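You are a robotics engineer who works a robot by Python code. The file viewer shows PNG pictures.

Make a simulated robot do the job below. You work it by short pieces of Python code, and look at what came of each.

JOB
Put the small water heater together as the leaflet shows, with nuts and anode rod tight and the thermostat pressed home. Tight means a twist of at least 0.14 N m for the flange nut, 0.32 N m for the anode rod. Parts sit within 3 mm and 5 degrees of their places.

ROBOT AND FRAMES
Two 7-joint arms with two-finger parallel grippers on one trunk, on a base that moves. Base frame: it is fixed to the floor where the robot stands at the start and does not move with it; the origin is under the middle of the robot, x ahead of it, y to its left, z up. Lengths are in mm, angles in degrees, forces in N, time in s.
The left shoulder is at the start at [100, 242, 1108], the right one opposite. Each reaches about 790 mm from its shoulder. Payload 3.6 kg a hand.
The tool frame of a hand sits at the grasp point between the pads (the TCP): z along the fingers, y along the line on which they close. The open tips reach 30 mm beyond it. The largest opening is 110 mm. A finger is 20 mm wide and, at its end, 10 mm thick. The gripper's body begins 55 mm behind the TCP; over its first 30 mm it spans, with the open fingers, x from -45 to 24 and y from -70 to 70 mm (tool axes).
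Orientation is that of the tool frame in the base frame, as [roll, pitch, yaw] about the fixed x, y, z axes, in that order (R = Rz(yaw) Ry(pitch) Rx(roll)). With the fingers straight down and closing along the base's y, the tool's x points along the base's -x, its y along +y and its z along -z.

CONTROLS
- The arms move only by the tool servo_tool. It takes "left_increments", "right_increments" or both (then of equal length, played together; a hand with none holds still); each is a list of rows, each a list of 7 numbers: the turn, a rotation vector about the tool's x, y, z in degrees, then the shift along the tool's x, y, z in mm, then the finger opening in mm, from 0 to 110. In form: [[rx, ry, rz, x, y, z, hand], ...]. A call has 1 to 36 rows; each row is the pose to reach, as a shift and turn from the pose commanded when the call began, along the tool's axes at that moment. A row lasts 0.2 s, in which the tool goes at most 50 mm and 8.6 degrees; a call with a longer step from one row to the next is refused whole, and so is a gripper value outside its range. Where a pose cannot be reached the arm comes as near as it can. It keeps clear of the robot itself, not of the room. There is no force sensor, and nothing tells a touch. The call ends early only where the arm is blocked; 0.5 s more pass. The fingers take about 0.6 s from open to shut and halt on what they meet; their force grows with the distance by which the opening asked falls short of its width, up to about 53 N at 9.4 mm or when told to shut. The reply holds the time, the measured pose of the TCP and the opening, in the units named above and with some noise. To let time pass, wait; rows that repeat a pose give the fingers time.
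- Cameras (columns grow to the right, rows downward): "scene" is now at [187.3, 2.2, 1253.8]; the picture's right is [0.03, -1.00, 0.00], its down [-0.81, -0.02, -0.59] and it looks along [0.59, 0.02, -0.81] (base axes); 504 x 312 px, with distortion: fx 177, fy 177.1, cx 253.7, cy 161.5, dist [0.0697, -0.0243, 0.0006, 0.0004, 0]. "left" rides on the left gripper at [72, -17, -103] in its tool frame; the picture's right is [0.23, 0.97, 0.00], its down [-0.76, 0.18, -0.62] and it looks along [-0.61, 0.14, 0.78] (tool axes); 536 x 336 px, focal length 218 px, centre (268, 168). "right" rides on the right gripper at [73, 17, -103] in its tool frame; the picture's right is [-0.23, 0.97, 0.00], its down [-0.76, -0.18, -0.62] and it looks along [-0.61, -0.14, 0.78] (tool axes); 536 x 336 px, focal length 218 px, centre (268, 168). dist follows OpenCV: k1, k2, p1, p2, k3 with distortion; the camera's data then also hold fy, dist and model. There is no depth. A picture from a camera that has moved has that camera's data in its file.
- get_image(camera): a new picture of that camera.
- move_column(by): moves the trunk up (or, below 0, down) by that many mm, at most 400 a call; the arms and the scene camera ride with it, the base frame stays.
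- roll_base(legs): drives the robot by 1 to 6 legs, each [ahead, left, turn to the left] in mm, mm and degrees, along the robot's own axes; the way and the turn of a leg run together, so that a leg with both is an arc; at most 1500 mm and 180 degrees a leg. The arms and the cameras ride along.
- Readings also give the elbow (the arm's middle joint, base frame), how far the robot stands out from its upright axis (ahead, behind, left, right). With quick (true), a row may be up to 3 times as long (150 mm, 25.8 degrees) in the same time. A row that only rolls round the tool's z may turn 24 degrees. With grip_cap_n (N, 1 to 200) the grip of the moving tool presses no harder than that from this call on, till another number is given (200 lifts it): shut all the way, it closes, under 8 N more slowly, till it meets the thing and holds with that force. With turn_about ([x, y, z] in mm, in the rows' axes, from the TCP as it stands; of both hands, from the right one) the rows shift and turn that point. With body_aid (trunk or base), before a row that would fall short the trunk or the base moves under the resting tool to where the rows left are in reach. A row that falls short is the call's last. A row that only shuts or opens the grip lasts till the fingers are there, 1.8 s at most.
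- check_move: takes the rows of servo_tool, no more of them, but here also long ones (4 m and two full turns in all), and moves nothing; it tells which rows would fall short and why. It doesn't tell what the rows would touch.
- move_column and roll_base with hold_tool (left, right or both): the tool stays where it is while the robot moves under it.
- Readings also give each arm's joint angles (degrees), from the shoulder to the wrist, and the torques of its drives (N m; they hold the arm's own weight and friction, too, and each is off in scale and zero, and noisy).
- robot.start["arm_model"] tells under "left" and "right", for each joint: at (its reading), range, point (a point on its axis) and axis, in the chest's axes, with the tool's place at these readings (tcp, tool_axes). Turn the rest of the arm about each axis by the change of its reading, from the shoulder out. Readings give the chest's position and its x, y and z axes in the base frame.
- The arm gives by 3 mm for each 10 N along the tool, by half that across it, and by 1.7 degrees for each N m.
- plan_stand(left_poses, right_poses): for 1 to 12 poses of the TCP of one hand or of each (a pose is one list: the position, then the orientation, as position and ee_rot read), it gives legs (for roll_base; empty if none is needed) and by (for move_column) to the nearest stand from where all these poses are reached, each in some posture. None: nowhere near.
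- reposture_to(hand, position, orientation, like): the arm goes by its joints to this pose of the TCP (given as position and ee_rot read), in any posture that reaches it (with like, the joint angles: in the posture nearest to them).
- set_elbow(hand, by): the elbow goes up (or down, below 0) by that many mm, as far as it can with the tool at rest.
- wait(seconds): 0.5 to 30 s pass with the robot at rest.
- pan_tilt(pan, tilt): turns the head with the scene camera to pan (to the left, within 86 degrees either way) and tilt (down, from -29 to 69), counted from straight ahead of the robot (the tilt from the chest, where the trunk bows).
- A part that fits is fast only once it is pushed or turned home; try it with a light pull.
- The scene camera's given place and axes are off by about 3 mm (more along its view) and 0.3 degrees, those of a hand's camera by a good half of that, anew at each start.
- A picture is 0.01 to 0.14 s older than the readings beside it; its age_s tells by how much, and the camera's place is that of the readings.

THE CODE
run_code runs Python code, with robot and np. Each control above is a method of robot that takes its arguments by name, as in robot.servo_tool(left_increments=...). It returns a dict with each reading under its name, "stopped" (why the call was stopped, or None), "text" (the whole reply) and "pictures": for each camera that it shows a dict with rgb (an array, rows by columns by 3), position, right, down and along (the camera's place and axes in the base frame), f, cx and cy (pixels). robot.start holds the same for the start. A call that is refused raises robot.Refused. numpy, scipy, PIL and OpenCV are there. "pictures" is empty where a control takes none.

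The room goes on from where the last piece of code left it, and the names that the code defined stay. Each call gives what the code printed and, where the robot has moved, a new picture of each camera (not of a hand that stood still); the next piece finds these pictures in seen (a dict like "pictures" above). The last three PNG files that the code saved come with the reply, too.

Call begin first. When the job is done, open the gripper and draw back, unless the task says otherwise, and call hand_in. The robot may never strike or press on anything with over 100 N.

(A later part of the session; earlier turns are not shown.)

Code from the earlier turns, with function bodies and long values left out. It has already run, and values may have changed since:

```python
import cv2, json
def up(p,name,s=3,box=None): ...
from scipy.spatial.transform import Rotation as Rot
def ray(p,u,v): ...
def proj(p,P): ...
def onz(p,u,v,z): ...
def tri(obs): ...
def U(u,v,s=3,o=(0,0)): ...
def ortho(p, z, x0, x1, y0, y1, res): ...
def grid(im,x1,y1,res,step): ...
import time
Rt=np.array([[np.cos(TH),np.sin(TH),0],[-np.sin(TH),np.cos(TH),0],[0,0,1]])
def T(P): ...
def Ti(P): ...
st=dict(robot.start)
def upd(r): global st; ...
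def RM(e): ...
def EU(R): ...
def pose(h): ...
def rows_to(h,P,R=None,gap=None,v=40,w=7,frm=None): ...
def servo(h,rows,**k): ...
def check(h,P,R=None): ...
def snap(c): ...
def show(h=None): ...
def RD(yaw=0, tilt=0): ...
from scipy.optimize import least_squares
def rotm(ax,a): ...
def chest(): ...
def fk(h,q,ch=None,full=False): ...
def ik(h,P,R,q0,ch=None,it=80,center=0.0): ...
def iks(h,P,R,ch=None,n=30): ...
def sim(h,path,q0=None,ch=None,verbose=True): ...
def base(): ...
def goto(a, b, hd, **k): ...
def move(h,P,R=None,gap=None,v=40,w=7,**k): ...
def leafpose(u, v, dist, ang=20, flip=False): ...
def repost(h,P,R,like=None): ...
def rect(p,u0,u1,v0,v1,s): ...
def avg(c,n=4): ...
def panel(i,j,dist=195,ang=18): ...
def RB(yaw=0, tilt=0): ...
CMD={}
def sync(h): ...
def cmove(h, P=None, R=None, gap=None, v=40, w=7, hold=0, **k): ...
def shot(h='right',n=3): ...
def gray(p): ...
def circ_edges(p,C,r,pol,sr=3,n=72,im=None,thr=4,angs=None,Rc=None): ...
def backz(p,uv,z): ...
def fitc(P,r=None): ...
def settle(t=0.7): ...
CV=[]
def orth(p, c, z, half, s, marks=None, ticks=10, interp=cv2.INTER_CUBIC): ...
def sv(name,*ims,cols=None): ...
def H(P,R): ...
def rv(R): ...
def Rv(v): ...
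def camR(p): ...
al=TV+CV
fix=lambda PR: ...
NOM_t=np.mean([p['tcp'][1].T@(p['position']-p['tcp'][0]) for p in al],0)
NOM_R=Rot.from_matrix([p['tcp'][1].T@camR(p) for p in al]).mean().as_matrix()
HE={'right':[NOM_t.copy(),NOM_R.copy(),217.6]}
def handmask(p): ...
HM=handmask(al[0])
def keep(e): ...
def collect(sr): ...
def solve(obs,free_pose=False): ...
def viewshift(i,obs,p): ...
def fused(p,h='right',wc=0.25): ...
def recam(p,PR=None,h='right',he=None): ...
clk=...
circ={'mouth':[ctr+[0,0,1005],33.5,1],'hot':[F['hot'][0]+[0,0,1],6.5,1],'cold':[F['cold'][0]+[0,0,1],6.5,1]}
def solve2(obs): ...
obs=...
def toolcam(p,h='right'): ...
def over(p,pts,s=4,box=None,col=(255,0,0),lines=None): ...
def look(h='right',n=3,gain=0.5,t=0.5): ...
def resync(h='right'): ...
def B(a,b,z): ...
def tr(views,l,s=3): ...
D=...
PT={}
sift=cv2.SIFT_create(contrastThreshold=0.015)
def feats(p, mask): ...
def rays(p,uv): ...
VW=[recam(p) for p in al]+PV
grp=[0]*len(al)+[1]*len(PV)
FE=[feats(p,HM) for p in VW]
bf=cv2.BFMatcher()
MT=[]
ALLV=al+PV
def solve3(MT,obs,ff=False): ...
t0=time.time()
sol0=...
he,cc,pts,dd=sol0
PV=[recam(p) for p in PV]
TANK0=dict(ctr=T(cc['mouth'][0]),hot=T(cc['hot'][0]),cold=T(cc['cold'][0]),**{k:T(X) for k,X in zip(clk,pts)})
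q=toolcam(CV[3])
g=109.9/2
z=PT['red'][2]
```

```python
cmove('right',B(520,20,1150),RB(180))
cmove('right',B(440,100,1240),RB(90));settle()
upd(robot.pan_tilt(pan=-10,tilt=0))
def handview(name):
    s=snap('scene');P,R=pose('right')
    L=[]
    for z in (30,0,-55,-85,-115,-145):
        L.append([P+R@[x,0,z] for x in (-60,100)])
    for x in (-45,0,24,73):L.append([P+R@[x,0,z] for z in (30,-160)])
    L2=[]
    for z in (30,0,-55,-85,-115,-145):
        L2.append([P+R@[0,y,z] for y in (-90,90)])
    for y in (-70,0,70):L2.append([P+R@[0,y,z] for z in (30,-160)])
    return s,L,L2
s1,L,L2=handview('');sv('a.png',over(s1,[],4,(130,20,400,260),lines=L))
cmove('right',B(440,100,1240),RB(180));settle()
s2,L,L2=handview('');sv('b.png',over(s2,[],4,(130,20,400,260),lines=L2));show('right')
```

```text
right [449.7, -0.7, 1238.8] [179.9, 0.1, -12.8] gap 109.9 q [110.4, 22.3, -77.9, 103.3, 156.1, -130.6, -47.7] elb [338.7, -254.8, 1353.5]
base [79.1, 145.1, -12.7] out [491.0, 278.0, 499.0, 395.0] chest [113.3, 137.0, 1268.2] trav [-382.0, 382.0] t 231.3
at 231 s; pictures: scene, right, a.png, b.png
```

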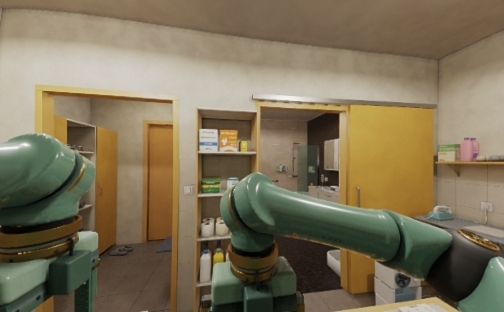

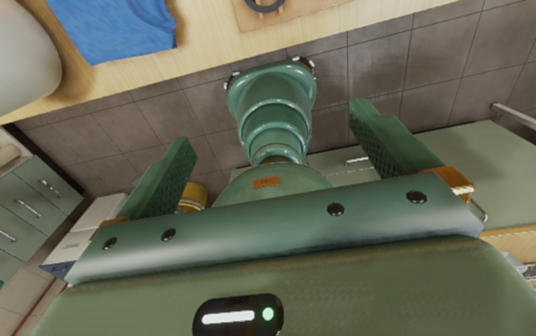

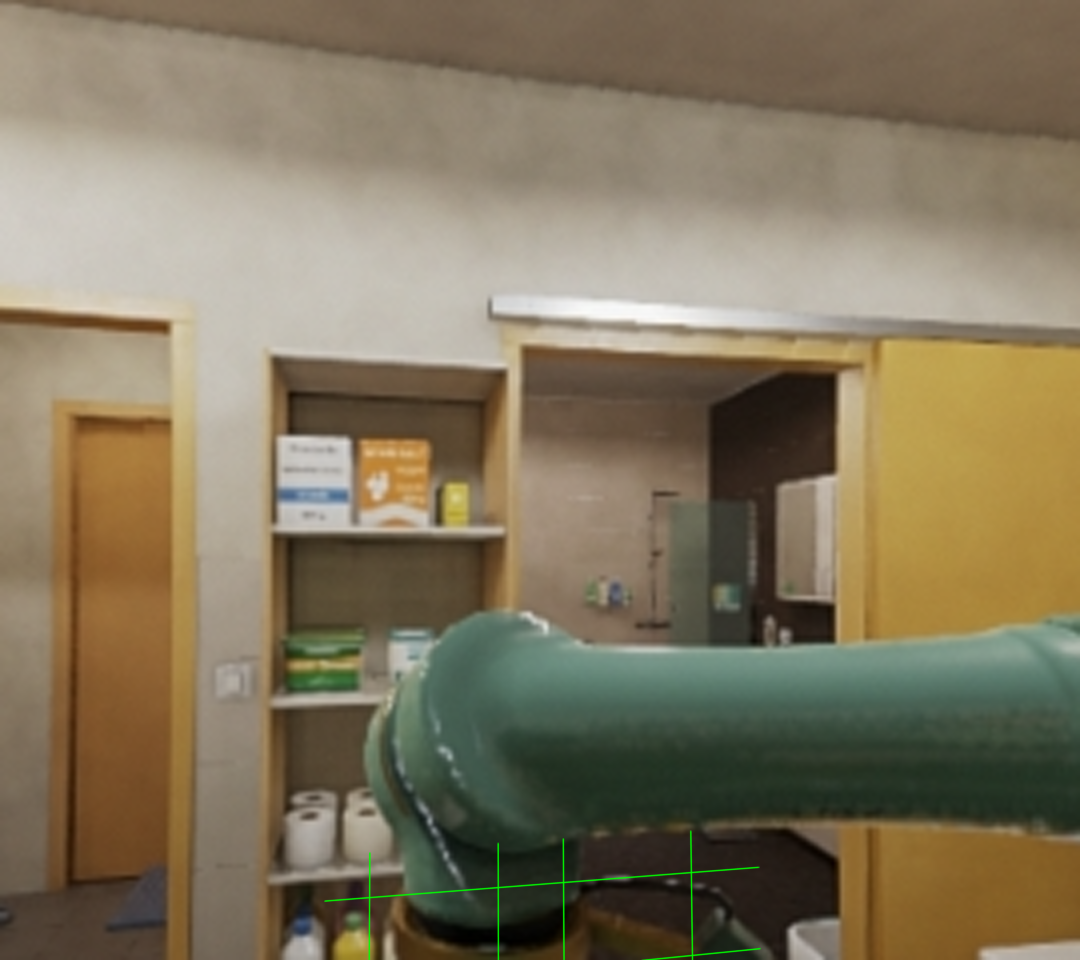

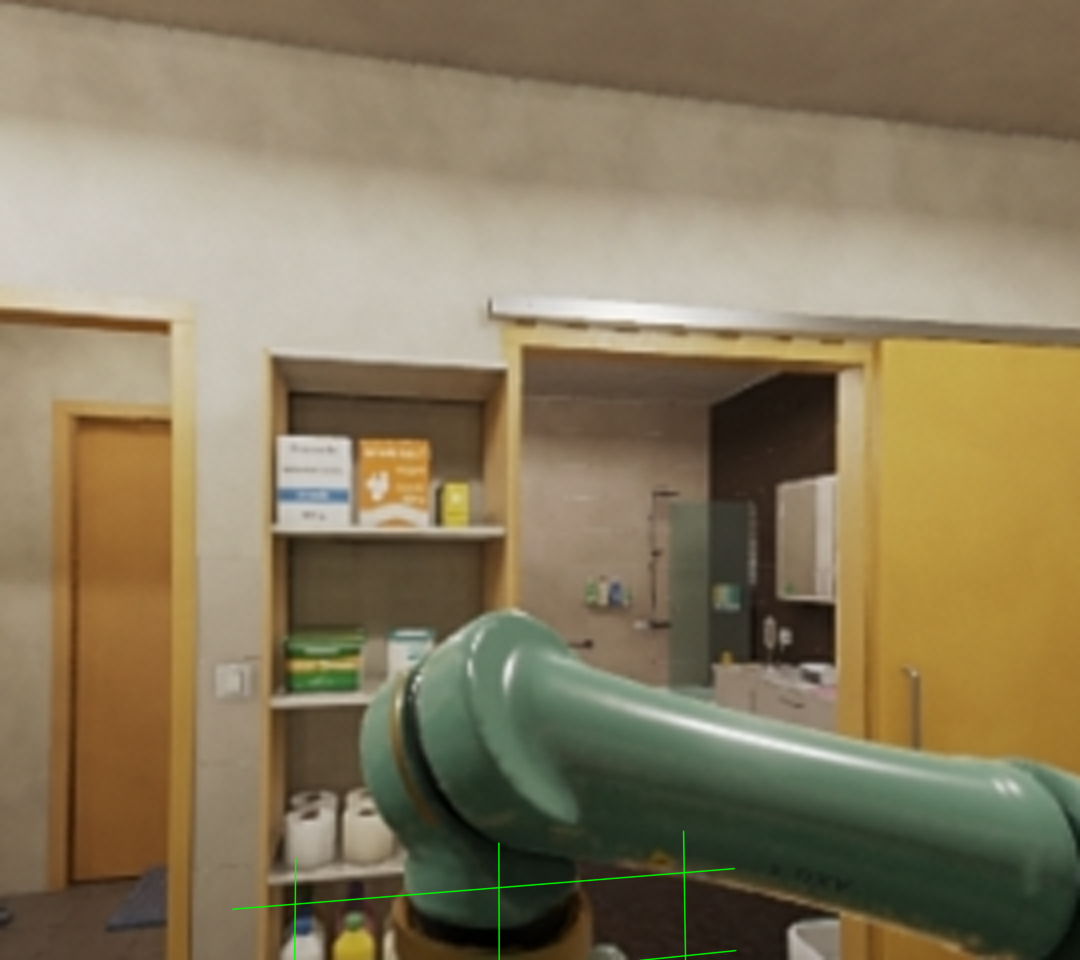

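```python
upd(robot.pan_tilt(pan=-10,tilt=28))
def planeview(s,O,e1,e2,r1,r2,sc,ticks=20):
    us=np.arange(r1[0],r1[1],1/sc)+.5/sc;vs=np.arange(r2[0],r2[1],1/sc)+.5/sc;Uu,Vv=np.meshgrid(us,vs)
    P=O+Uu[...,None]*e1+Vv[...,None]*e2
    uv=proj(s,P.reshape(-1,3)).reshape(*Uu.shape,2).astype(np.float32)
    im=cv2.remap(s['rgb'],uv[...,0],uv[...,1],cv2.INTER_CUBIC)
    if ticks:
        for u in np.arange(np.ceil(r1[0]/ticks)*ticks,r1[1],ticks):
            x=int((u-r1[0])*sc);cv2.line(im,(x,0),(x,8),(255,0,0),1);cv2.putText(im,str(int(u)),(x-10,20),0,0.35,(255,255,0),1)
        for v_ in np.arange(np.ceil(r2[0]/ticks)*ticks,r2[1],ticks):
            y=int((v_-r2[0])*sc);cv2.line(im,(0,y),(8,y),(255,0,0),1);cv2.putText(im,str(int(v_)),(10,y+4),0,0.35,(255,255,0),1)
    return im
s=snap('scene');P,R=pose('right');i1=planeview(s,P,R[:,1],R[:,2],(-120,120),(-200,50),3)
cmove('right',B(440,100,1240),RB(80));settle()
s=snap('scene');P,R=pose('right');i2=planeview(s,P,R[:,0],R[:,2],(-120,120),(-200,50),3)
sv('a.png',i1,i2);print(s['position'])
```

```text
[ 215.9   98.  1450.9]
at 237 s; pictures: scene, right, a.png
```

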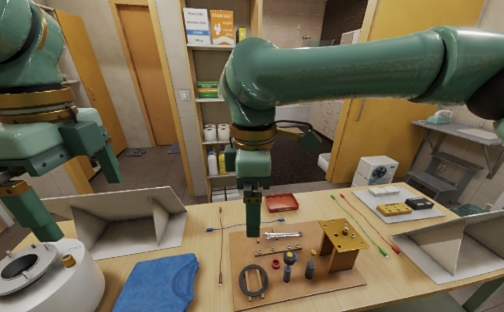

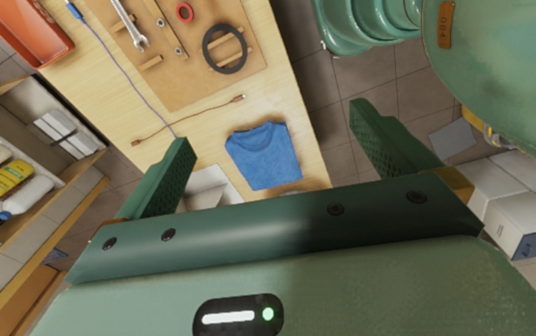

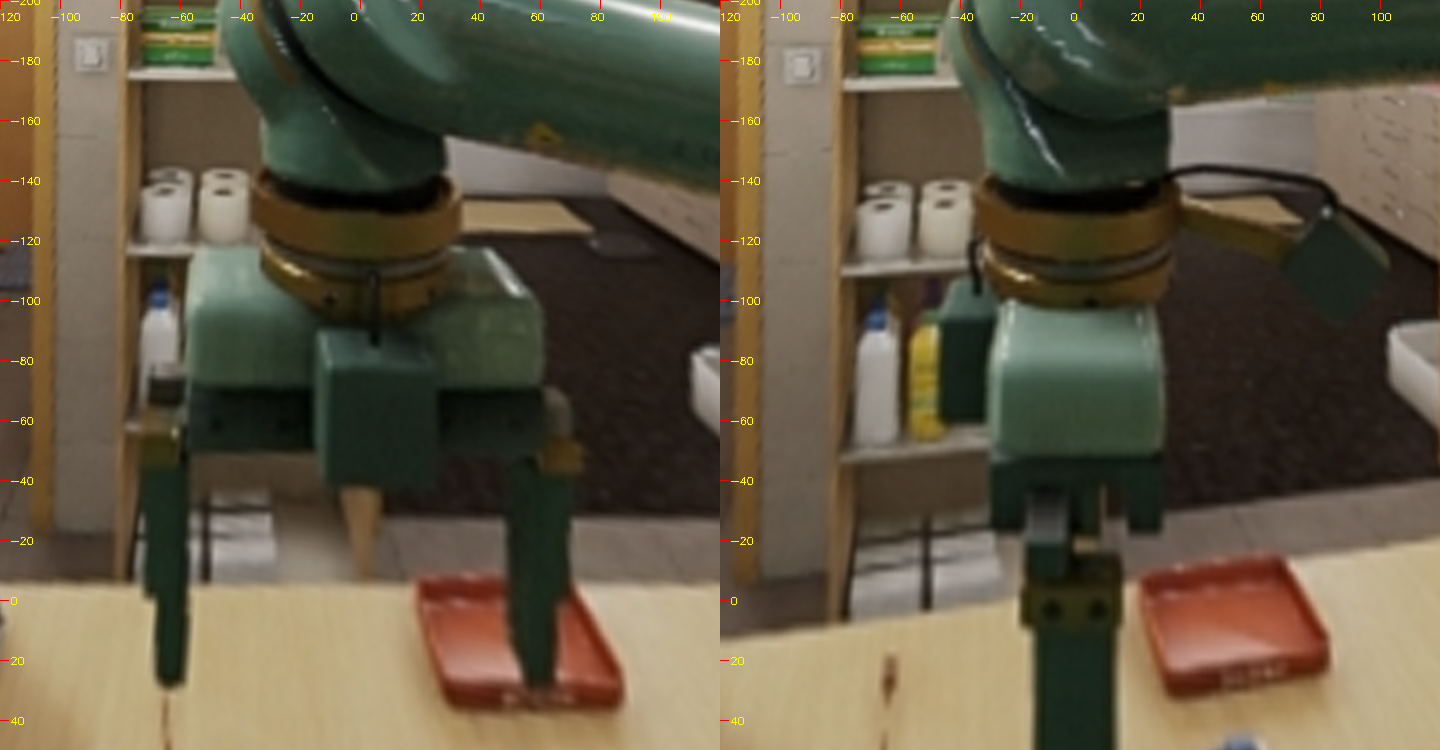

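```python
def boxpts(x,y,z,step=4):
    g=[np.linspace(a,b,max(2,int((b-a)/step)+1)) for a,b in(x,y,z)]
    P=np.stack(np.meshgrid(*g,indexing='ij'),-1).reshape(-1,3)
    m=np.zeros(len(P),bool)
    for i,(a,b) in enumerate((x,y,z)):m|=np.isclose(P[:,i],a)|np.isclose(P[:,i],b)
    return P[m]
def handpts(gap,h='right'):
    g=gap/2;cy=17 if h=='right' else -17
    cam=boxpts((-14,14),(-18,18),(-14,14))@Rot.from_euler('y',45,degrees=True).as_matrix().T+[85,cy+2,-112]
    parts={'body':boxpts((-25,25),(-57,57),(-115,-55)),'box':boxpts((-46,-24),(-19,19),(-105,-58)),'cam':cam,'wrist':boxpts((-36,36),(-36,36),(-190,-115)),'brk':boxpts((30,70),(0,30),(-135,-112))}
    f=[]
    for s_ in(1,-1):
        f+=[boxpts((-10,10),(g,g+10),(0,30),2)*[1,s_,1],boxpts((-11,11),(g,g+15),(-45,0),3)*[1,s_,1],boxpts((-13,13),(g,g+16),(-72,-45),3)*[1,s_,1]]
    parts['fing']=np.vstack(f);return parts
def dcyl(P,c,r,z0,z1):
    dr=np.linalg.norm(P[:,:2]-c[:2],axis=1)-r;dz=np.maximum(z0-P[:,2],P[:,2]-z1)
    return np.where((dr<0)&(dz<0),np.maximum(dr,dz),np.hypot(np.maximum(dr,0),np.maximum(dz,0)))
def dbox(P,lo,hi):
    d=np.maximum(np.array(lo)-P,P-np.array(hi));return np.where((d<0).all(1),d.max(1),np.linalg.norm(np.maximum(d,0),axis=1))
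OB={'th':('c',PT['th'],18,900,937),'thh':('c',PT['th'],10,800,900),'an':('c',PT['an'],9,800,928),'anh':('c',PT['an'],13,800,867),'plate':('b',[493,-276,945],[616,-170,985]),'stand':('b',[505,-265,800],[595,-180,948]),'strip':('b',[612,-125,800],[633,62,817])}
def clear(P,R,gap,ob=None,h='right',top=4):
    out=[]
    for pn,X in handpts(gap,h).items():
        W=(P+X@R.T)@Rt.T
        for k,o in (ob or OB).items():
            d=(dcyl(W,*o[1:]) if o[0]=='c' else dbox(W,*o[1:])).min();out.append((round(float(d),1),pn,k))
    return sorted(out)[:top]
X=[]
for i,j,u1,u2 in MT:
    if i<len(al):continue
    a,b=PV[i-len(al)],PV[j-len(al)]
    for w1,w2 in zip(u1,u2):
        x,r=tri([(a,*w1),(b,*w2)])
        if np.abs(r).max()<0.5 and ray(a,*w1)[1]@ray(b,*w2)[1]<0.97:X.append(T(x))
X=np.array(X);m=(X[:,2]<830)&(X[:,2]>780)
inb=(X[:,0]>470)&(X[:,0]<730)&(X[:,1]>-290)&(X[:,1]<135)
print('board',np.sort(X[m&inb][:,2]));print('table',np.sort(X[m&~inb][:,2]))
for k in('red','blue'):
    for yaw in (-20,0,20,160,180,200): print(k,yaw,clear(B(*PT[k][:2],841),RB(yaw),44,top=2))
```

```text
board [811.3 811.8 815.2 817.2 818.6 819.  819.  823.2 825.4 828.9]
table [807.4]
red -20 [(-1.0, 'body', 'th'), (7.0, 'body', 'thh')]
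red 0 [(9.3, 'body', 'th'), (14.8, 'cam', 'th')]
red 20 [(5.3, 'cam', 'th'), (13.3, 'body', 'th')]
red 160 [(-1.0, 'body', 'th'), (0.6, 'box', 'th')]
red 180 [(-11.4, 'box', 'th'), (-1.0, 'box', 'thh')]
red 200 [(-7.7, 'box', 'th'), (0.3, 'box', 'thh')]
blue -20 [(-3.8, 'cam', 'th'), (7.9, 'fing', 'strip')]
blue 0 [(1.7, 'cam', 'th'), (16.0, 'brk', 'th')]
blue 20 [(4.9, 'body', 'th'), (7.9, 'fing', 'strip')]
blue 160 [(7.9, 'fing', 'strip'), (14.3, 'box', 'th')]
blue 180 [(14.9, 'box', 'an'), (17.0, 'box', 'th')]
blue 200 [(4.9, 'body', 'th'), (7.9, 'fing', 'strip')]
at 237 s; pictures: none, as the robot has not moved
```

```python
upd(robot.pan_tilt(pan=-15,tilt=52))
cmove('right',B(600,50,1020),RB(180))
for P,R in [(B(640,10,900),RB(180)),(B(580,70,900),RB(270)),(B(545,75,900),RB(180))]:print(clear(P,R,110,top=2))
cmove('right',B(640,10,1000),RB(180));cmove('right',B(640,10,900),RB(180));p=look();PV.append(p);up(p,'a.png',3)
cmove('right',B(640,80,900),RB(180));cmove('right',B(580,80,900),RB(270));p=look();PV.append(p);up(p,'b.png',3)
```

```text
[(53.0, 'fing', 'strip'), (64.0, 'box', 'th')]
[(53.0, 'fing', 'strip'), (54.1, 'box', 'th')]
[(19.2, 'fing', 'th'), (27.2, 'fing', 'thh')]
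OFF right 10.5 17.5
at 248 s; pictures: scene, right, a.png, b.png
```

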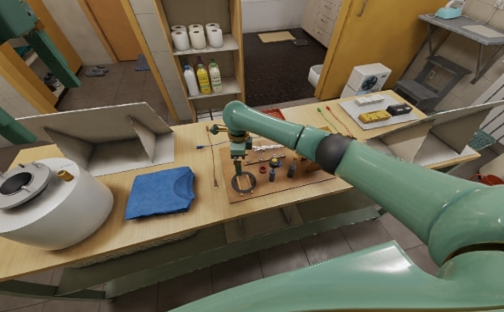

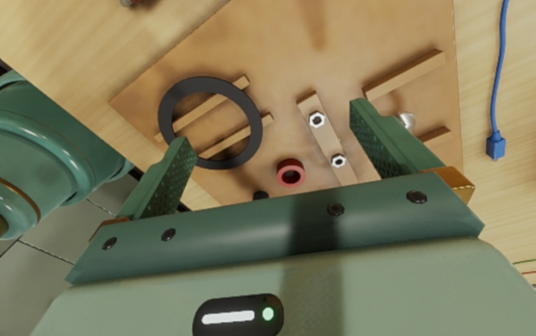

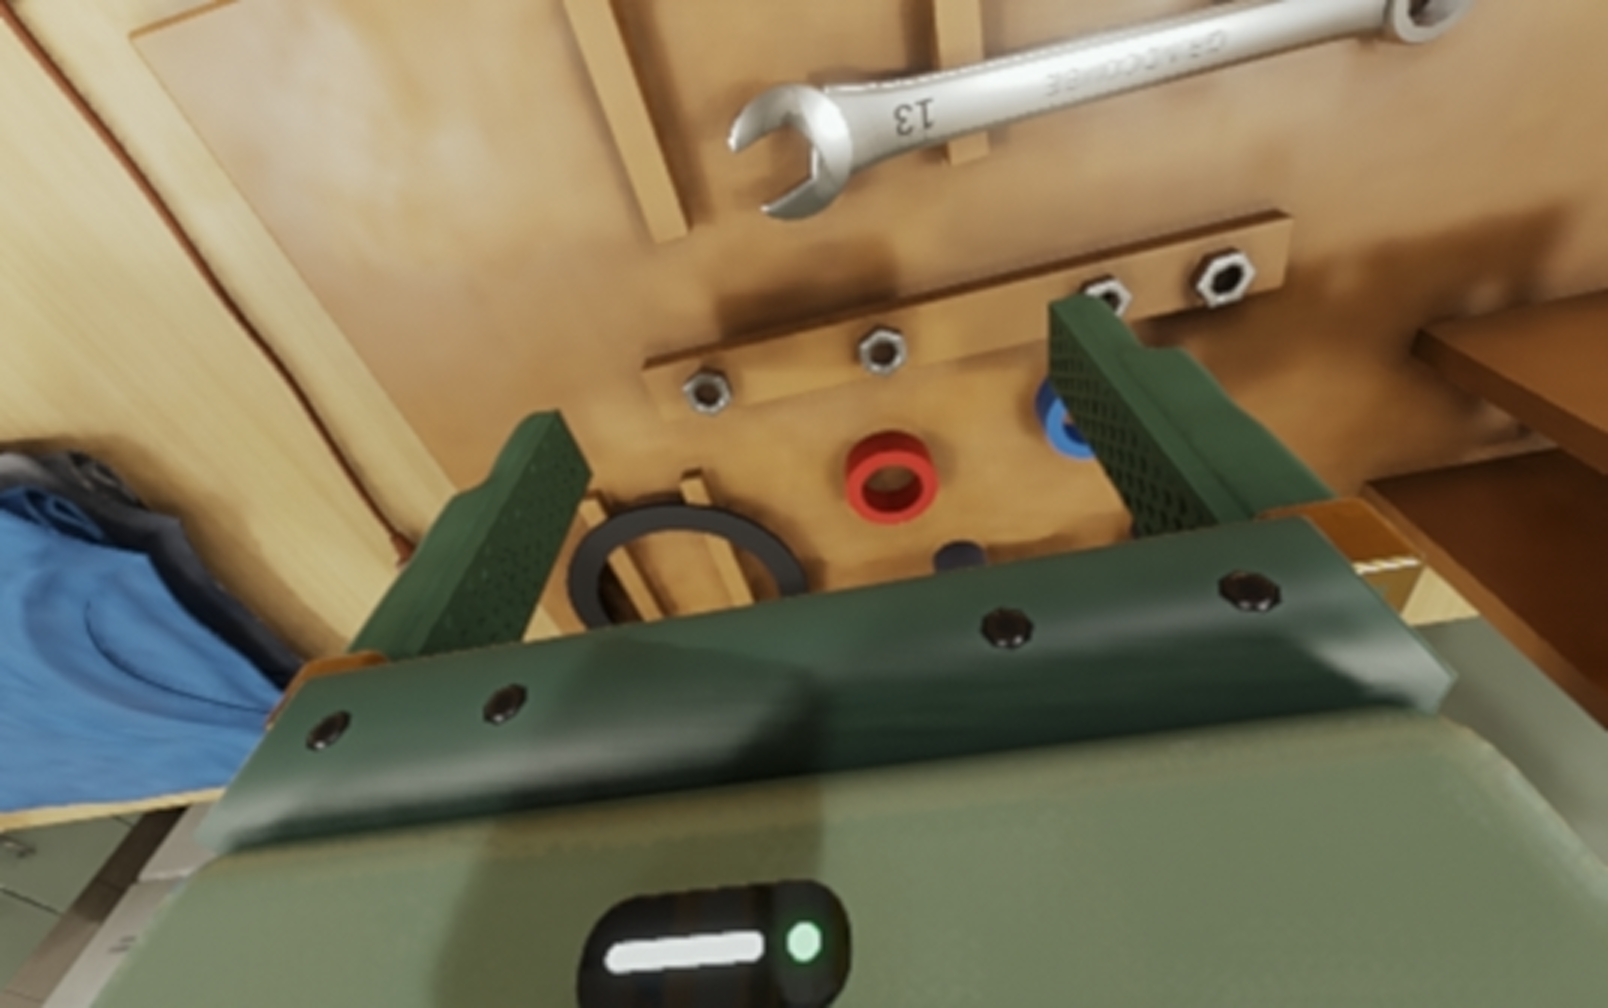

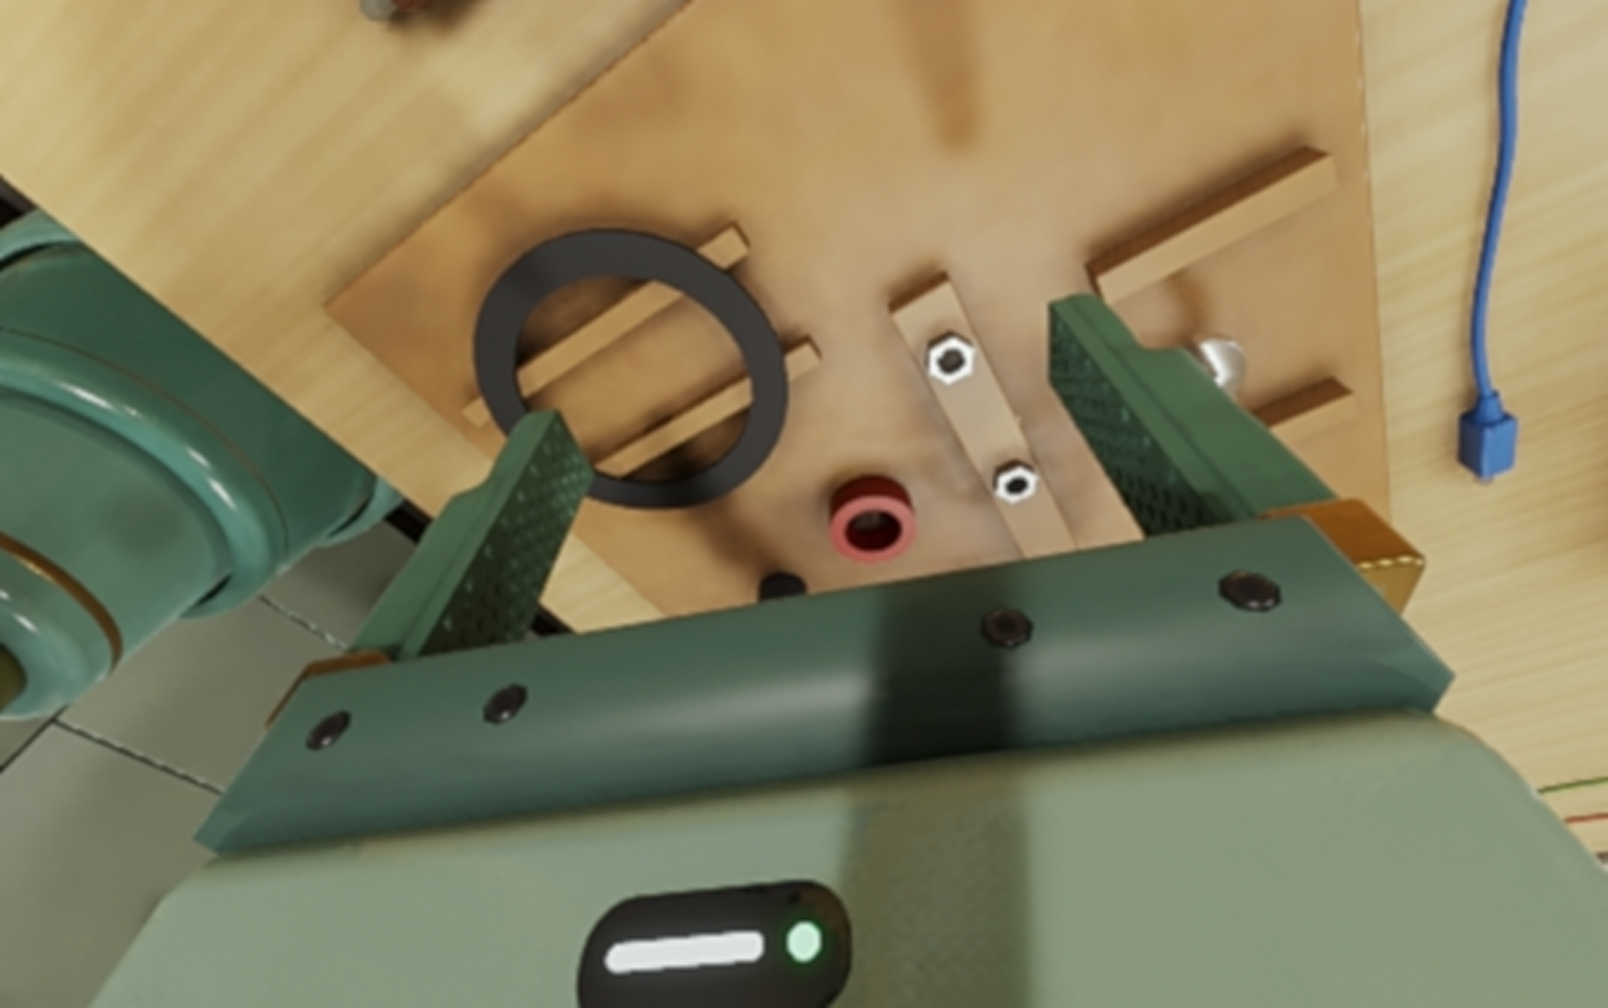

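```python
show('right');resync()
for k,l in {'red':[(1,747,234),(2,858,156),(3,861,149),(4,892,487),(5,873,530)],'n1':[(1,872,318),(2,709,47),(4,706,394),(5,950,359)],'n2':[(1,765,343),(3,987,130),(4,883,353),(5,1015,485)],'n4':[(1,590,381),(3,998,339),(4,1226,279)],
 'boardc':[(2,622,421),(5,325,307)],'strip':[(4,641,369),(5,892,314),(2,657,33)]}.items():
    print(k,*tr(PV,l))
def circle3(c,r,z,n=60):
    a=np.linspace(0,2*np.pi,n);return np.c_[c[0]+r*np.cos(a),c[1]+r*np.sin(a),np.full(n,z)]@Rt
def crop(p,X,half=25):
    u,v_=proj(p,X);u=int(np.clip(u,half,p['rgb'].shape[1]-half));v_=int(np.clip(v_,half,p['rgb'].shape[0]-half));return (u-half,v_-half,u+half,v_+half)
c=PT['red']
sv('a.png',*[over(p,[],10,crop(p,Ti(c),25),lines=[circle3(c,16,823),circle3(c,10.3,823),(circle3(c,16,809),(0,255,255))]) for p in PV[3:6]])
```

```text
right [593.2, -54.0, 900.1] [179.9, 0.3, 59.6] gap 109.9 q [62.6, 9.6, -65.2, 61.5, 88.4, -109.0, -172.1] elb [335.2, -187.0, 1108.1]
base [79.1, 145.1, -12.7] out [612.0, 278.0, 499.0, 345.0] chest [112.5, 137.0, 1268.2] trav [-382.0, 382.0] t 248.1
red [570.3  -7.4 821.7] [[0.1, 0.0], [0.2, -0.0], [-0.0, -0.2], [0.3, 0.2], [0.0, -0.2]]
n1 [621.7  42.6 824.1] [[0.7, -0.2], [-0.1, -0.2], [0.9, -0.1], [0.2, 0.3]]
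n2 [622.5 -12.5 824.2] [[0.5, -0.1], [-0.1, 0.1], [0.7, 0.1], [0.2, -0.1]]
n4 [ 622.1 -108.1  823.8] [[0.3, -0.1], [-0.1, 0.1], [0.4, -0.1]]
boardc [464.1 149.6 809.3] [[0.0, -0.1], [-0.1, 0.0]]
strip [624.   62.5 813.9] [[3.4, 5.4], [10.9, -8.9], [1.9, 6.2]]
at 249 s; pictures: scene, a.png
```

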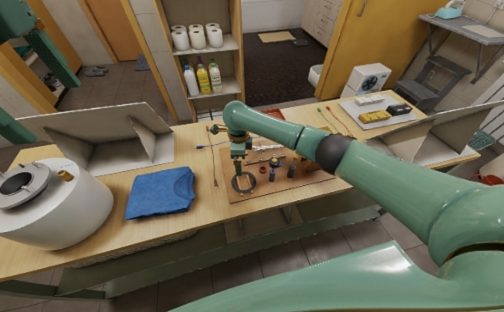

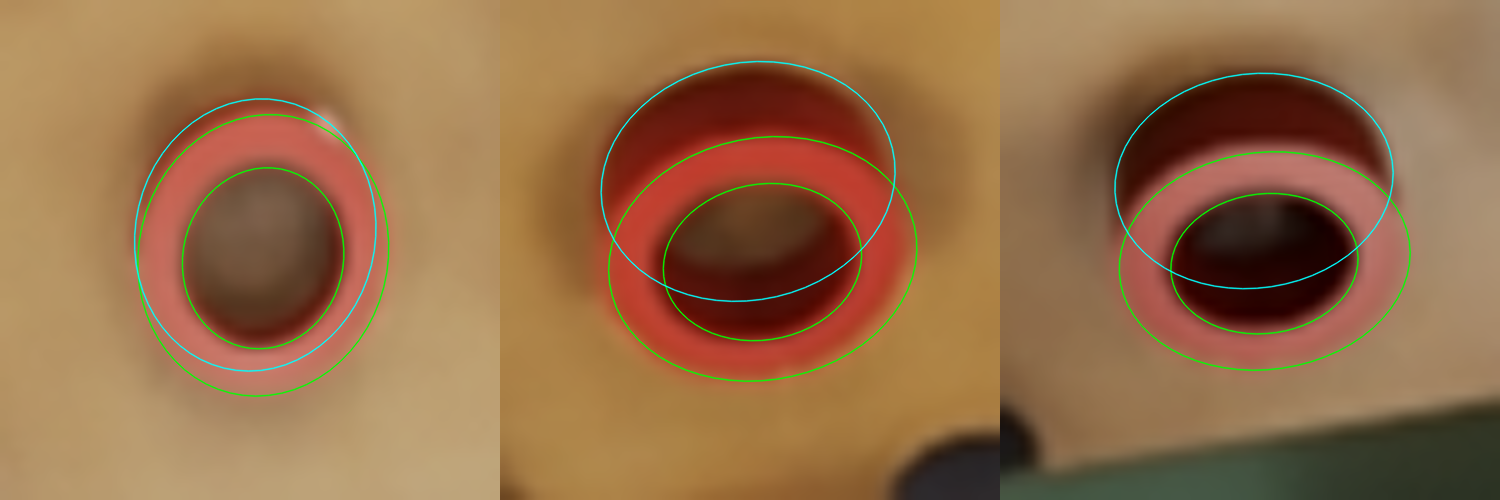

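```python
def yawto(h,P,y0,y1,gap=None,**k):
    n=max(1,int(np.ceil(abs(y1-y0)/120)));p0=CMD[h][0];P=p0 if P is None else P
    for i in range(1,n+1): r=cmove(h,p0+(P-p0)*i/n,RB(y0+(y1-y0)*i/n),gap,**k)
    return r
cmove('right',B(580,80,1010),RB(240))
yawto('right',B(575,20,1010),240,5,gap=48)
cmove('right',B(570.3,-7.3,1000));look()
cmove('right',B(570.3,-7.3,880),v=20);p=look();show('right')
c=np.array([570.3,-7.3])
sv('a.png',over(p,[],3,lines=[circle3(c,16,822),circle3(c,10,822)]))
```

```text
right [553.9, -132.5, 879.6] [179.8, 0.0, 172.3] gap 47.5 q [75.4, 27.0, -95.5, 73.9, 101.4, -84.9, 69.6] elb [320.2, -276.1, 1167.2]
base [79.1, 145.1, -12.7] out [575.0, 278.0, 499.0, 427.0] chest [112.4, 136.9, 1268.2] trav [-382.0, 382.0] t 260.7
at 261 s; pictures: scene, right, a.png
```

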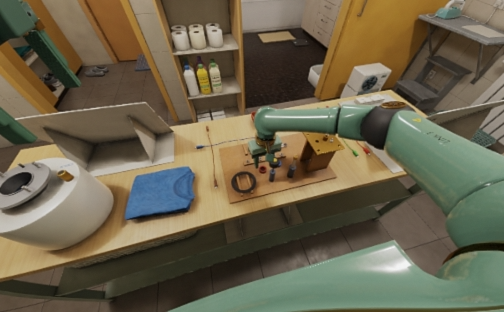

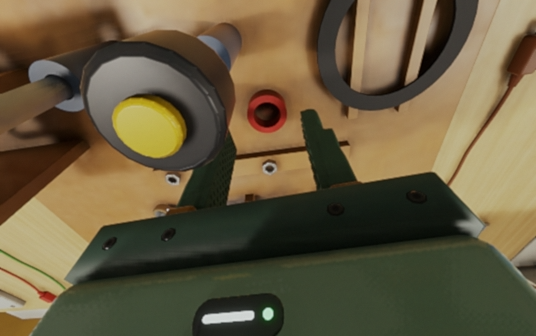

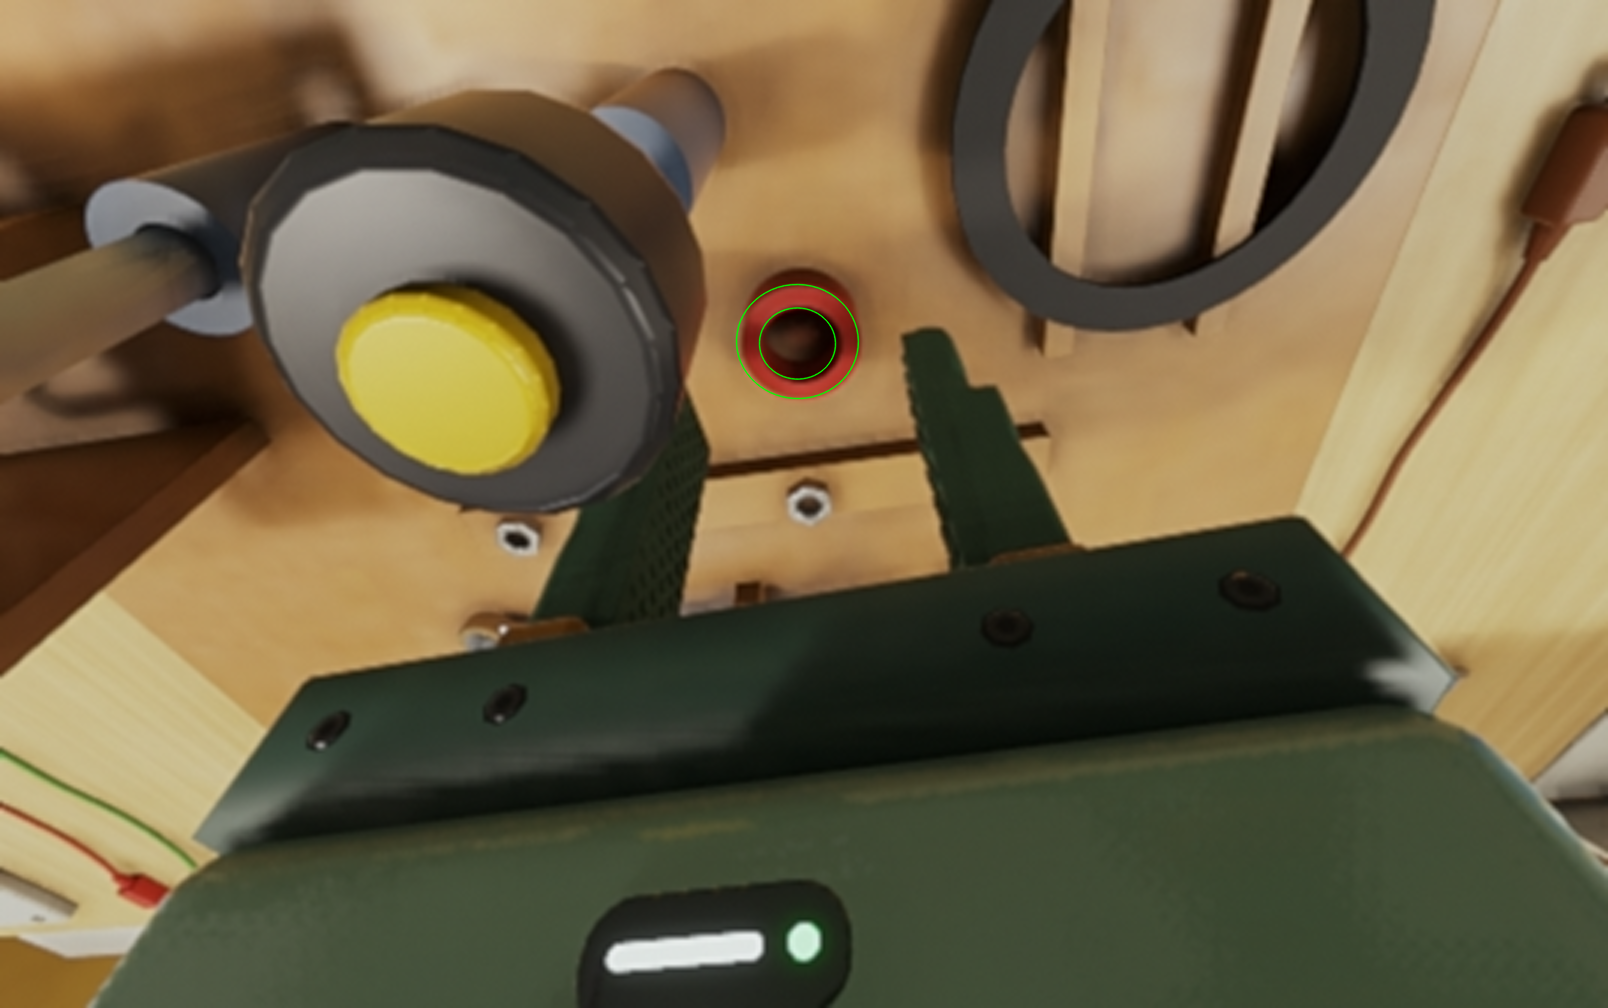

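```python
pth=p
c=PT['th'];sv('a.png',over(p,[],5,(60,0,260,190),lines=[circle3(c,18,930),circle3(c,8,937),(circle3(c,18,905),(0,255,255))]))
print(clear(B(570.3,-7.3,842),RB(5),48))
```

```text
[(10.9, 'body', 'th'), (12.1, 'cam', 'th'), (17.0, 'brk', 'th'), (18.9, 'body', 'thh')]
at 261 s; pictures: a.png
```

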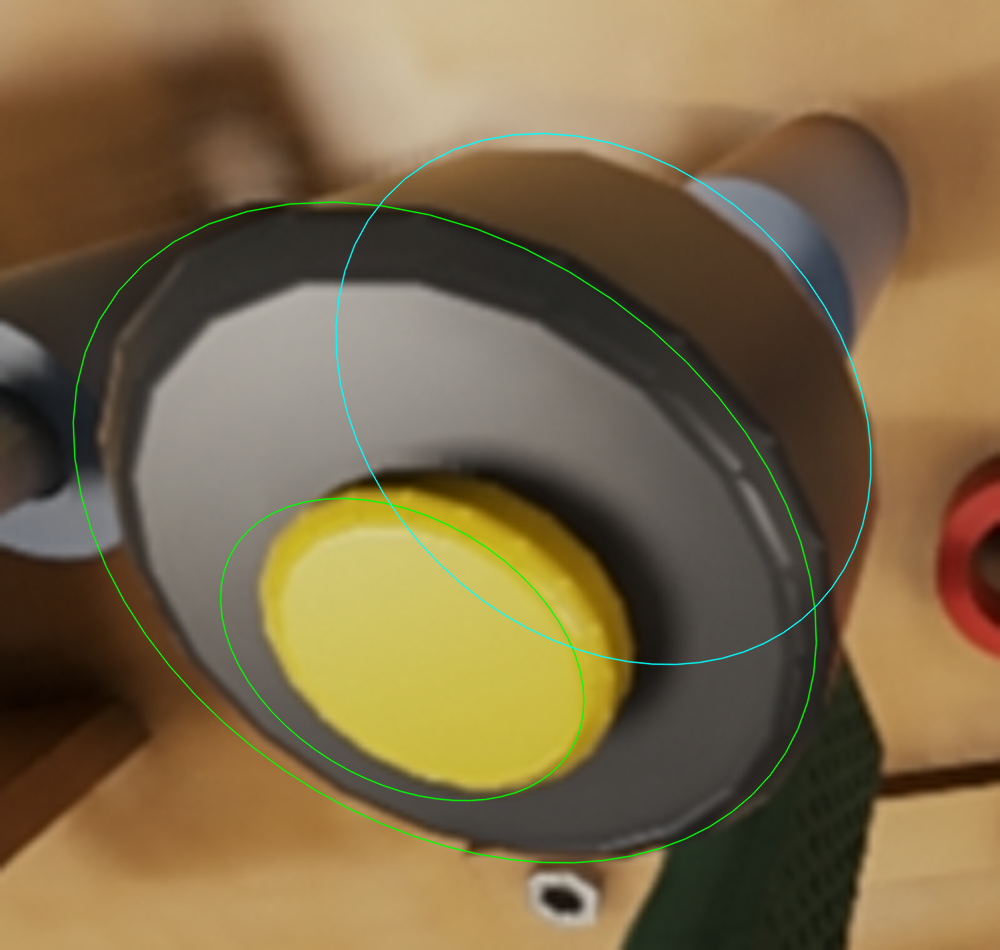

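```python
def grip(h,gap,cap=None,n=1):
    k={} if cap is None else dict(grip_cap_n=cap)
    r=servo(h,[[0,0,0,0,0,0,gap]]*n,**k);return st[h+'_finger_gap']
cmove('right',B(570.6,-7.0,842),v=10);p0=look(gain=0);show('right')
print('gap',grip('right',0,20));settle(0.5);print(st['right_finger_gap'])
p1=look(gain=0)
cmove('right',B(570.6,-7.0,870),v=8);cmove('right',B(570.6,-7.0,1000),v=25);p2=look();show('right')
def tcircle(c,r,z,n=60):
    a=np.linspace(0,2*np.pi,n);return np.c_[c[0]+r*np.cos(a),c[1]+r*np.sin(a),np.full(n,z)]
bx=(220,85,320,185)
sv('a.png',*[over(toolcam(p),[],6,bx,lines=[tcircle((0,0),16,20),tcircle((0,0),10,20)]) for p in(p0,p1,p2)])
```

```text
right [553.5, -133.4, 841.7] [179.8, 0.0, 172.3] gap 47.5 q [71.3, 24.5, -95.4, 68.1, 97.9, -80.8, 65.6] elb [320.6, -264.7, 1144.6]
base [79.1, 145.1, -12.7] out [576.0, 278.0, 499.0, 414.0] chest [112.5, 136.9, 1268.2] trav [-382.0, 382.0] t 262.4
gap 29.9
29.9
right [554.5, -133.3, 999.9] [179.8, -0.3, 172.4] gap 29.9 q [87.8, 31.7, -93.3, 84.8, 115.3, -99.2, 79.0] elb [318.8, -300.4, 1230.2]
base [79.1, 145.1, -12.7] out [576.0, 278.0, 499.0, 448.0] chest [112.5, 136.9, 1268.2] trav [-382.0, 382.0] t 269.4
at 269 s; pictures: scene, right, a.png
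```

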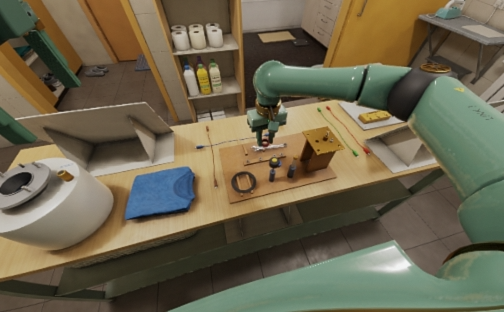

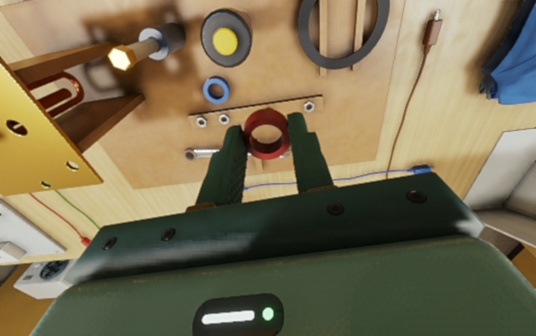

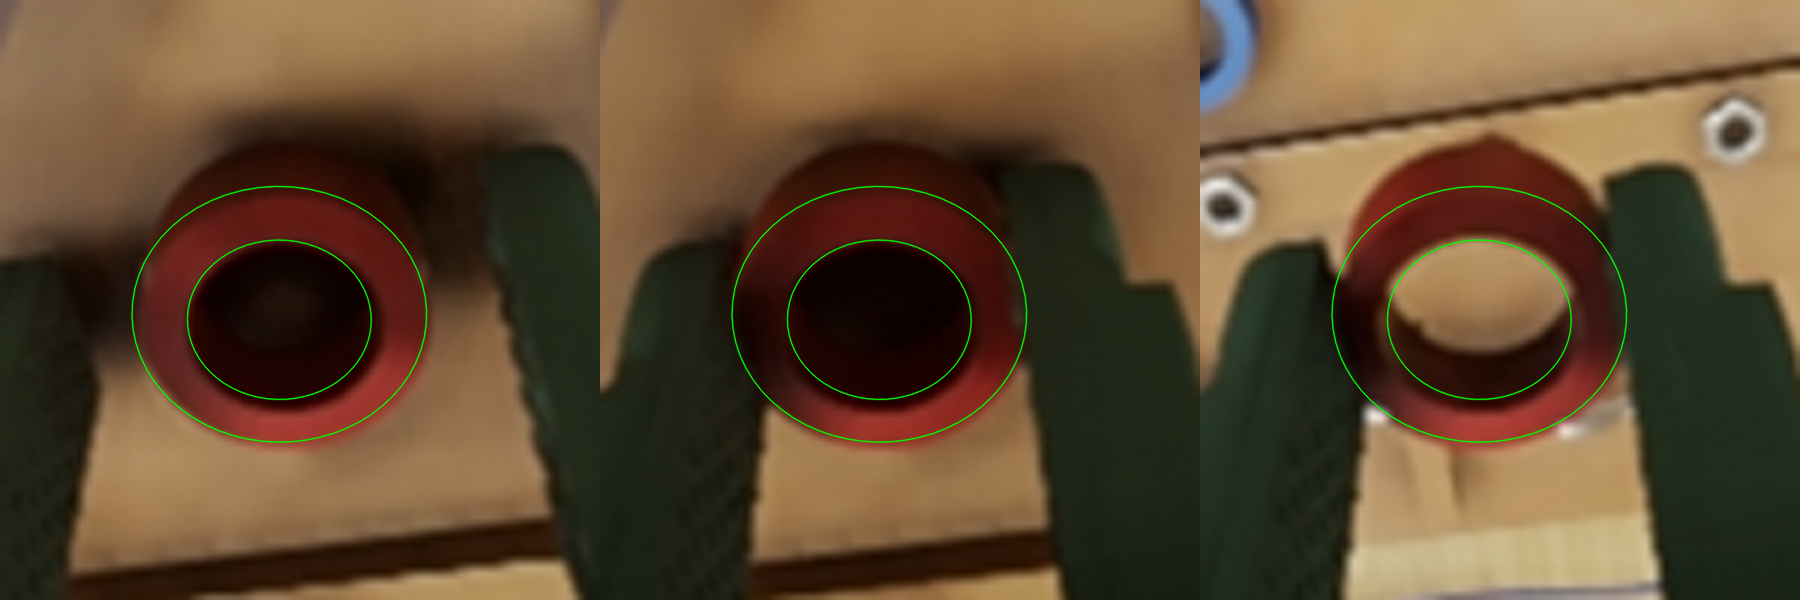

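```python
cmove('right',B(520,-20,1140),RB(5))
goto(50,800,0);resync()
upd(robot.pan_tilt(pan=-10,tilt=50))
yawto('right',B(560,700,1100),5,240);p=look()
def tanklines(K):
    L=[circle3(K['ctr'],33.1,K['ctr'][2])]+[circle3(K[k],6.46,K[k][2]) for k in('hot','cold')]+[circle3(K[k],3.5,K[k][2]) for k in('nh','nc','fc','fh')]+[circle3(K['pin'],2.5,K['pin'][2])]
    return L
sv('a.png',over(p,[],3,lines=tanklines(TANK0)));show('right')
```

```text
base bench [ 54.4 799.3] -0.3999999999999986
right [701.0, 558.0, 1100.0] [-180.0, 0.0, 47.3] gap 29.9 q [80.0, 19.8, -63.7, 86.7, 128.9, -141.4, -124.7] elb [495.5, 373.8, 1201.2]
base [230.1, 767.4, -13.2] out [581.0, 279.0, 499.0, 397.0] chest [262.1, 761.5, 1268.0] trav [-381.0, 382.0] t 285.5
at 285 s; pictures: scene, right, left, a.png
```

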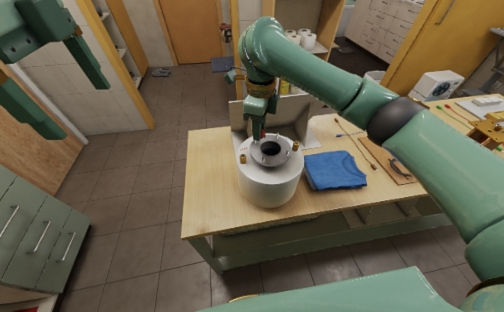

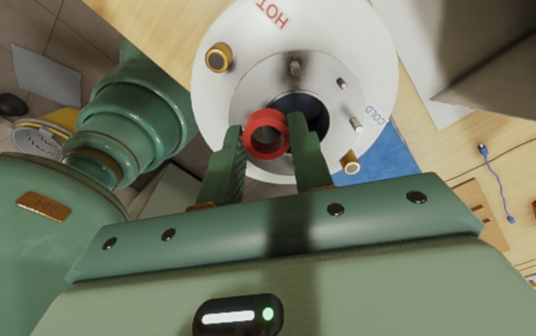

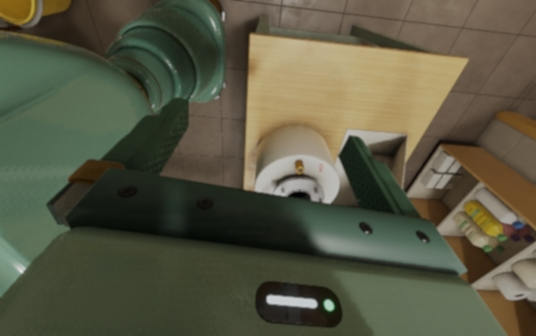

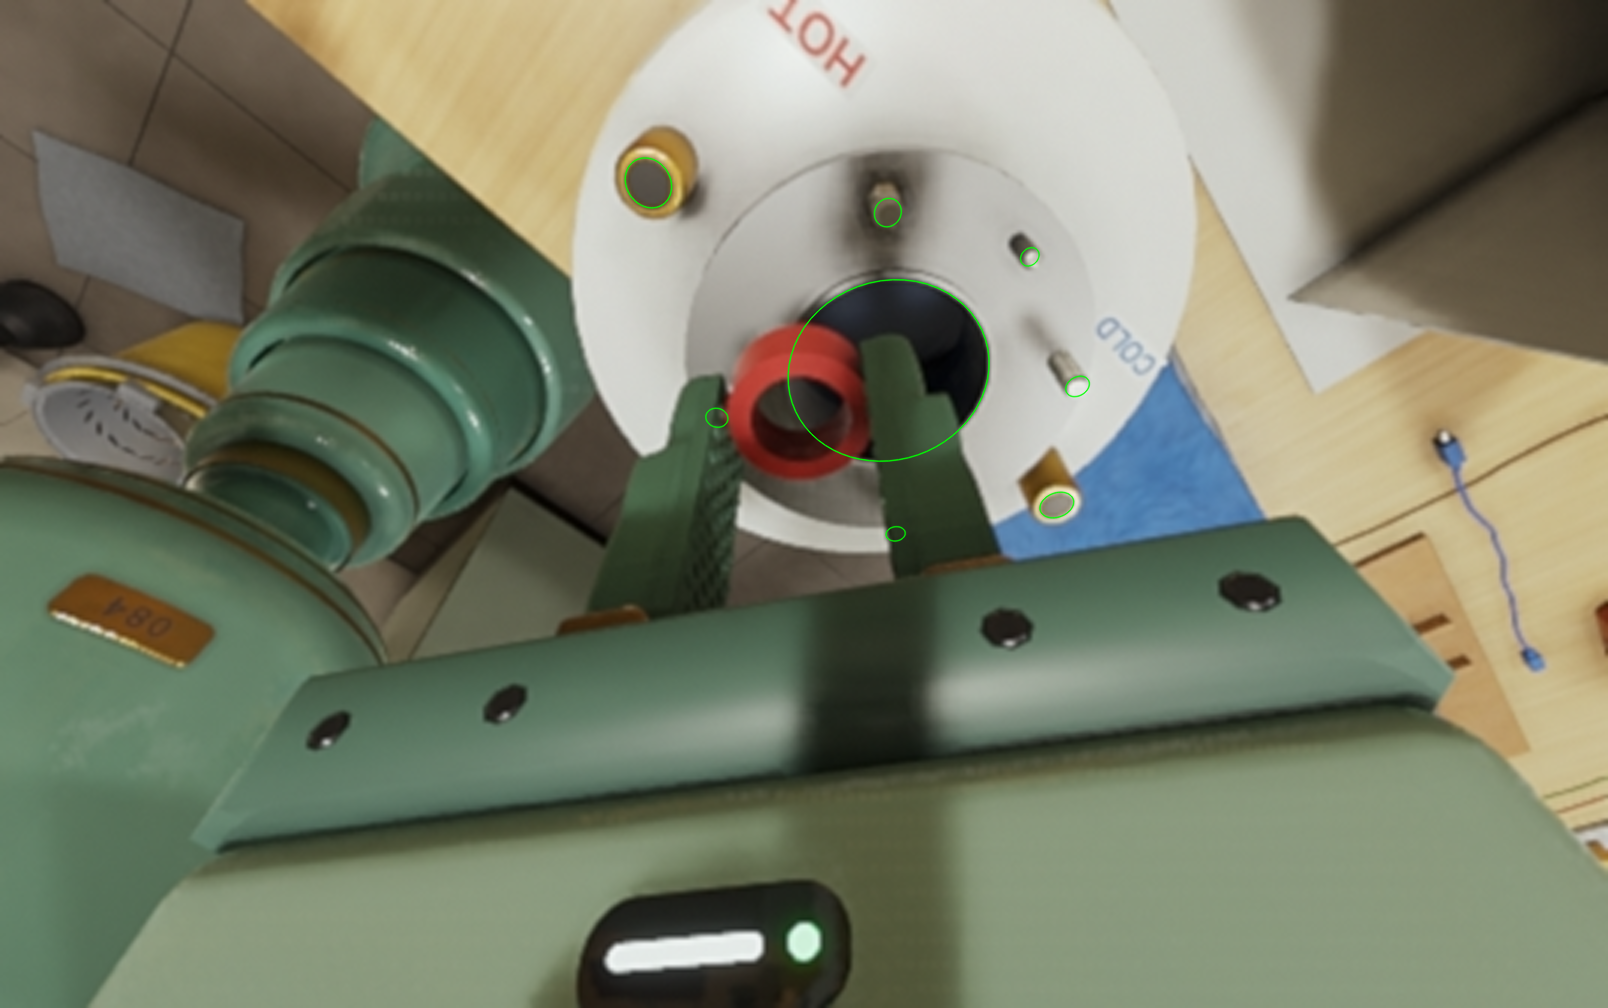

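```python
VW=[recam(p) for p in al]
X=[]
for i,j,u1,u2 in MT:
    if i>=len(al):continue
    a,b=VW[i],VW[j]
    for w1,w2 in zip(u1,u2):
        if ray(a,*w1)[1]@ray(b,*w2)[1]<0.9:
            x,r=tri([(a,*w1),(b,*w2)])
            if np.abs(r).max()<0.5:X.append(T(x))
X=np.array(X);rr=np.linalg.norm(X[:,:2]-TANK0['ctr'][:2],axis=1)
m=(X[:,2]>940)&(X[:,2]<990)&(rr>70)&(rr<110);print(np.percentile(X[m][:,2],[10,25,50,75,90]),m.sum())
m=(X[:,2]>780)&(X[:,2]<815);print('table',np.percentile(X[m][:,2],[10,25,50,75,90]),m.sum())
RING=np.array([-0.8,0.2,20.])
def place(target,R,off): return target-R@off
R=RB(265)
cmove('right',place(B(*TANK0['hot'][:2],1060),R,RING),R);p=look()
def disc(p,k,K=None,r=6.46):
    C=Ti((K or TANK0)[k]);im=p['rgb'].astype(float)@[.6,.4,-.3]
    for it in range(3):
        e=circ_edges(p,C,r,1,sr=2.5,n=36,im=im,thr=6);x,m=fitc(backz(p,e,C[2]),r);C=np.r_[x,C[2]]
    return T(C),round(m,2),len(e)
print(disc(p,'hot'),TANK0['hot'])
sv('a.png',over(p,[],6,(180,40,380,200),lines=tanklines(TANK0)));show('right')
```

```text
[972.5 972.8 973.2 973.4 973.8] 232
Traceback (most recent call last):
  File "code50", line 13, in <module>
    m=(X[:,2]>780)&(X[:,2]<815);print('table',np.percentile(X[m][:,2],[10,25,50,75,90]),m.sum())
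                                              ~~~~~~~~~~~~~^^^^^^^^^^^^^^^^^^^^^^^^^^^^
IndexError: index -1 is out of bounds for axis 0 with size 0
at 285 s; pictures: none, as the robot has not moved
```

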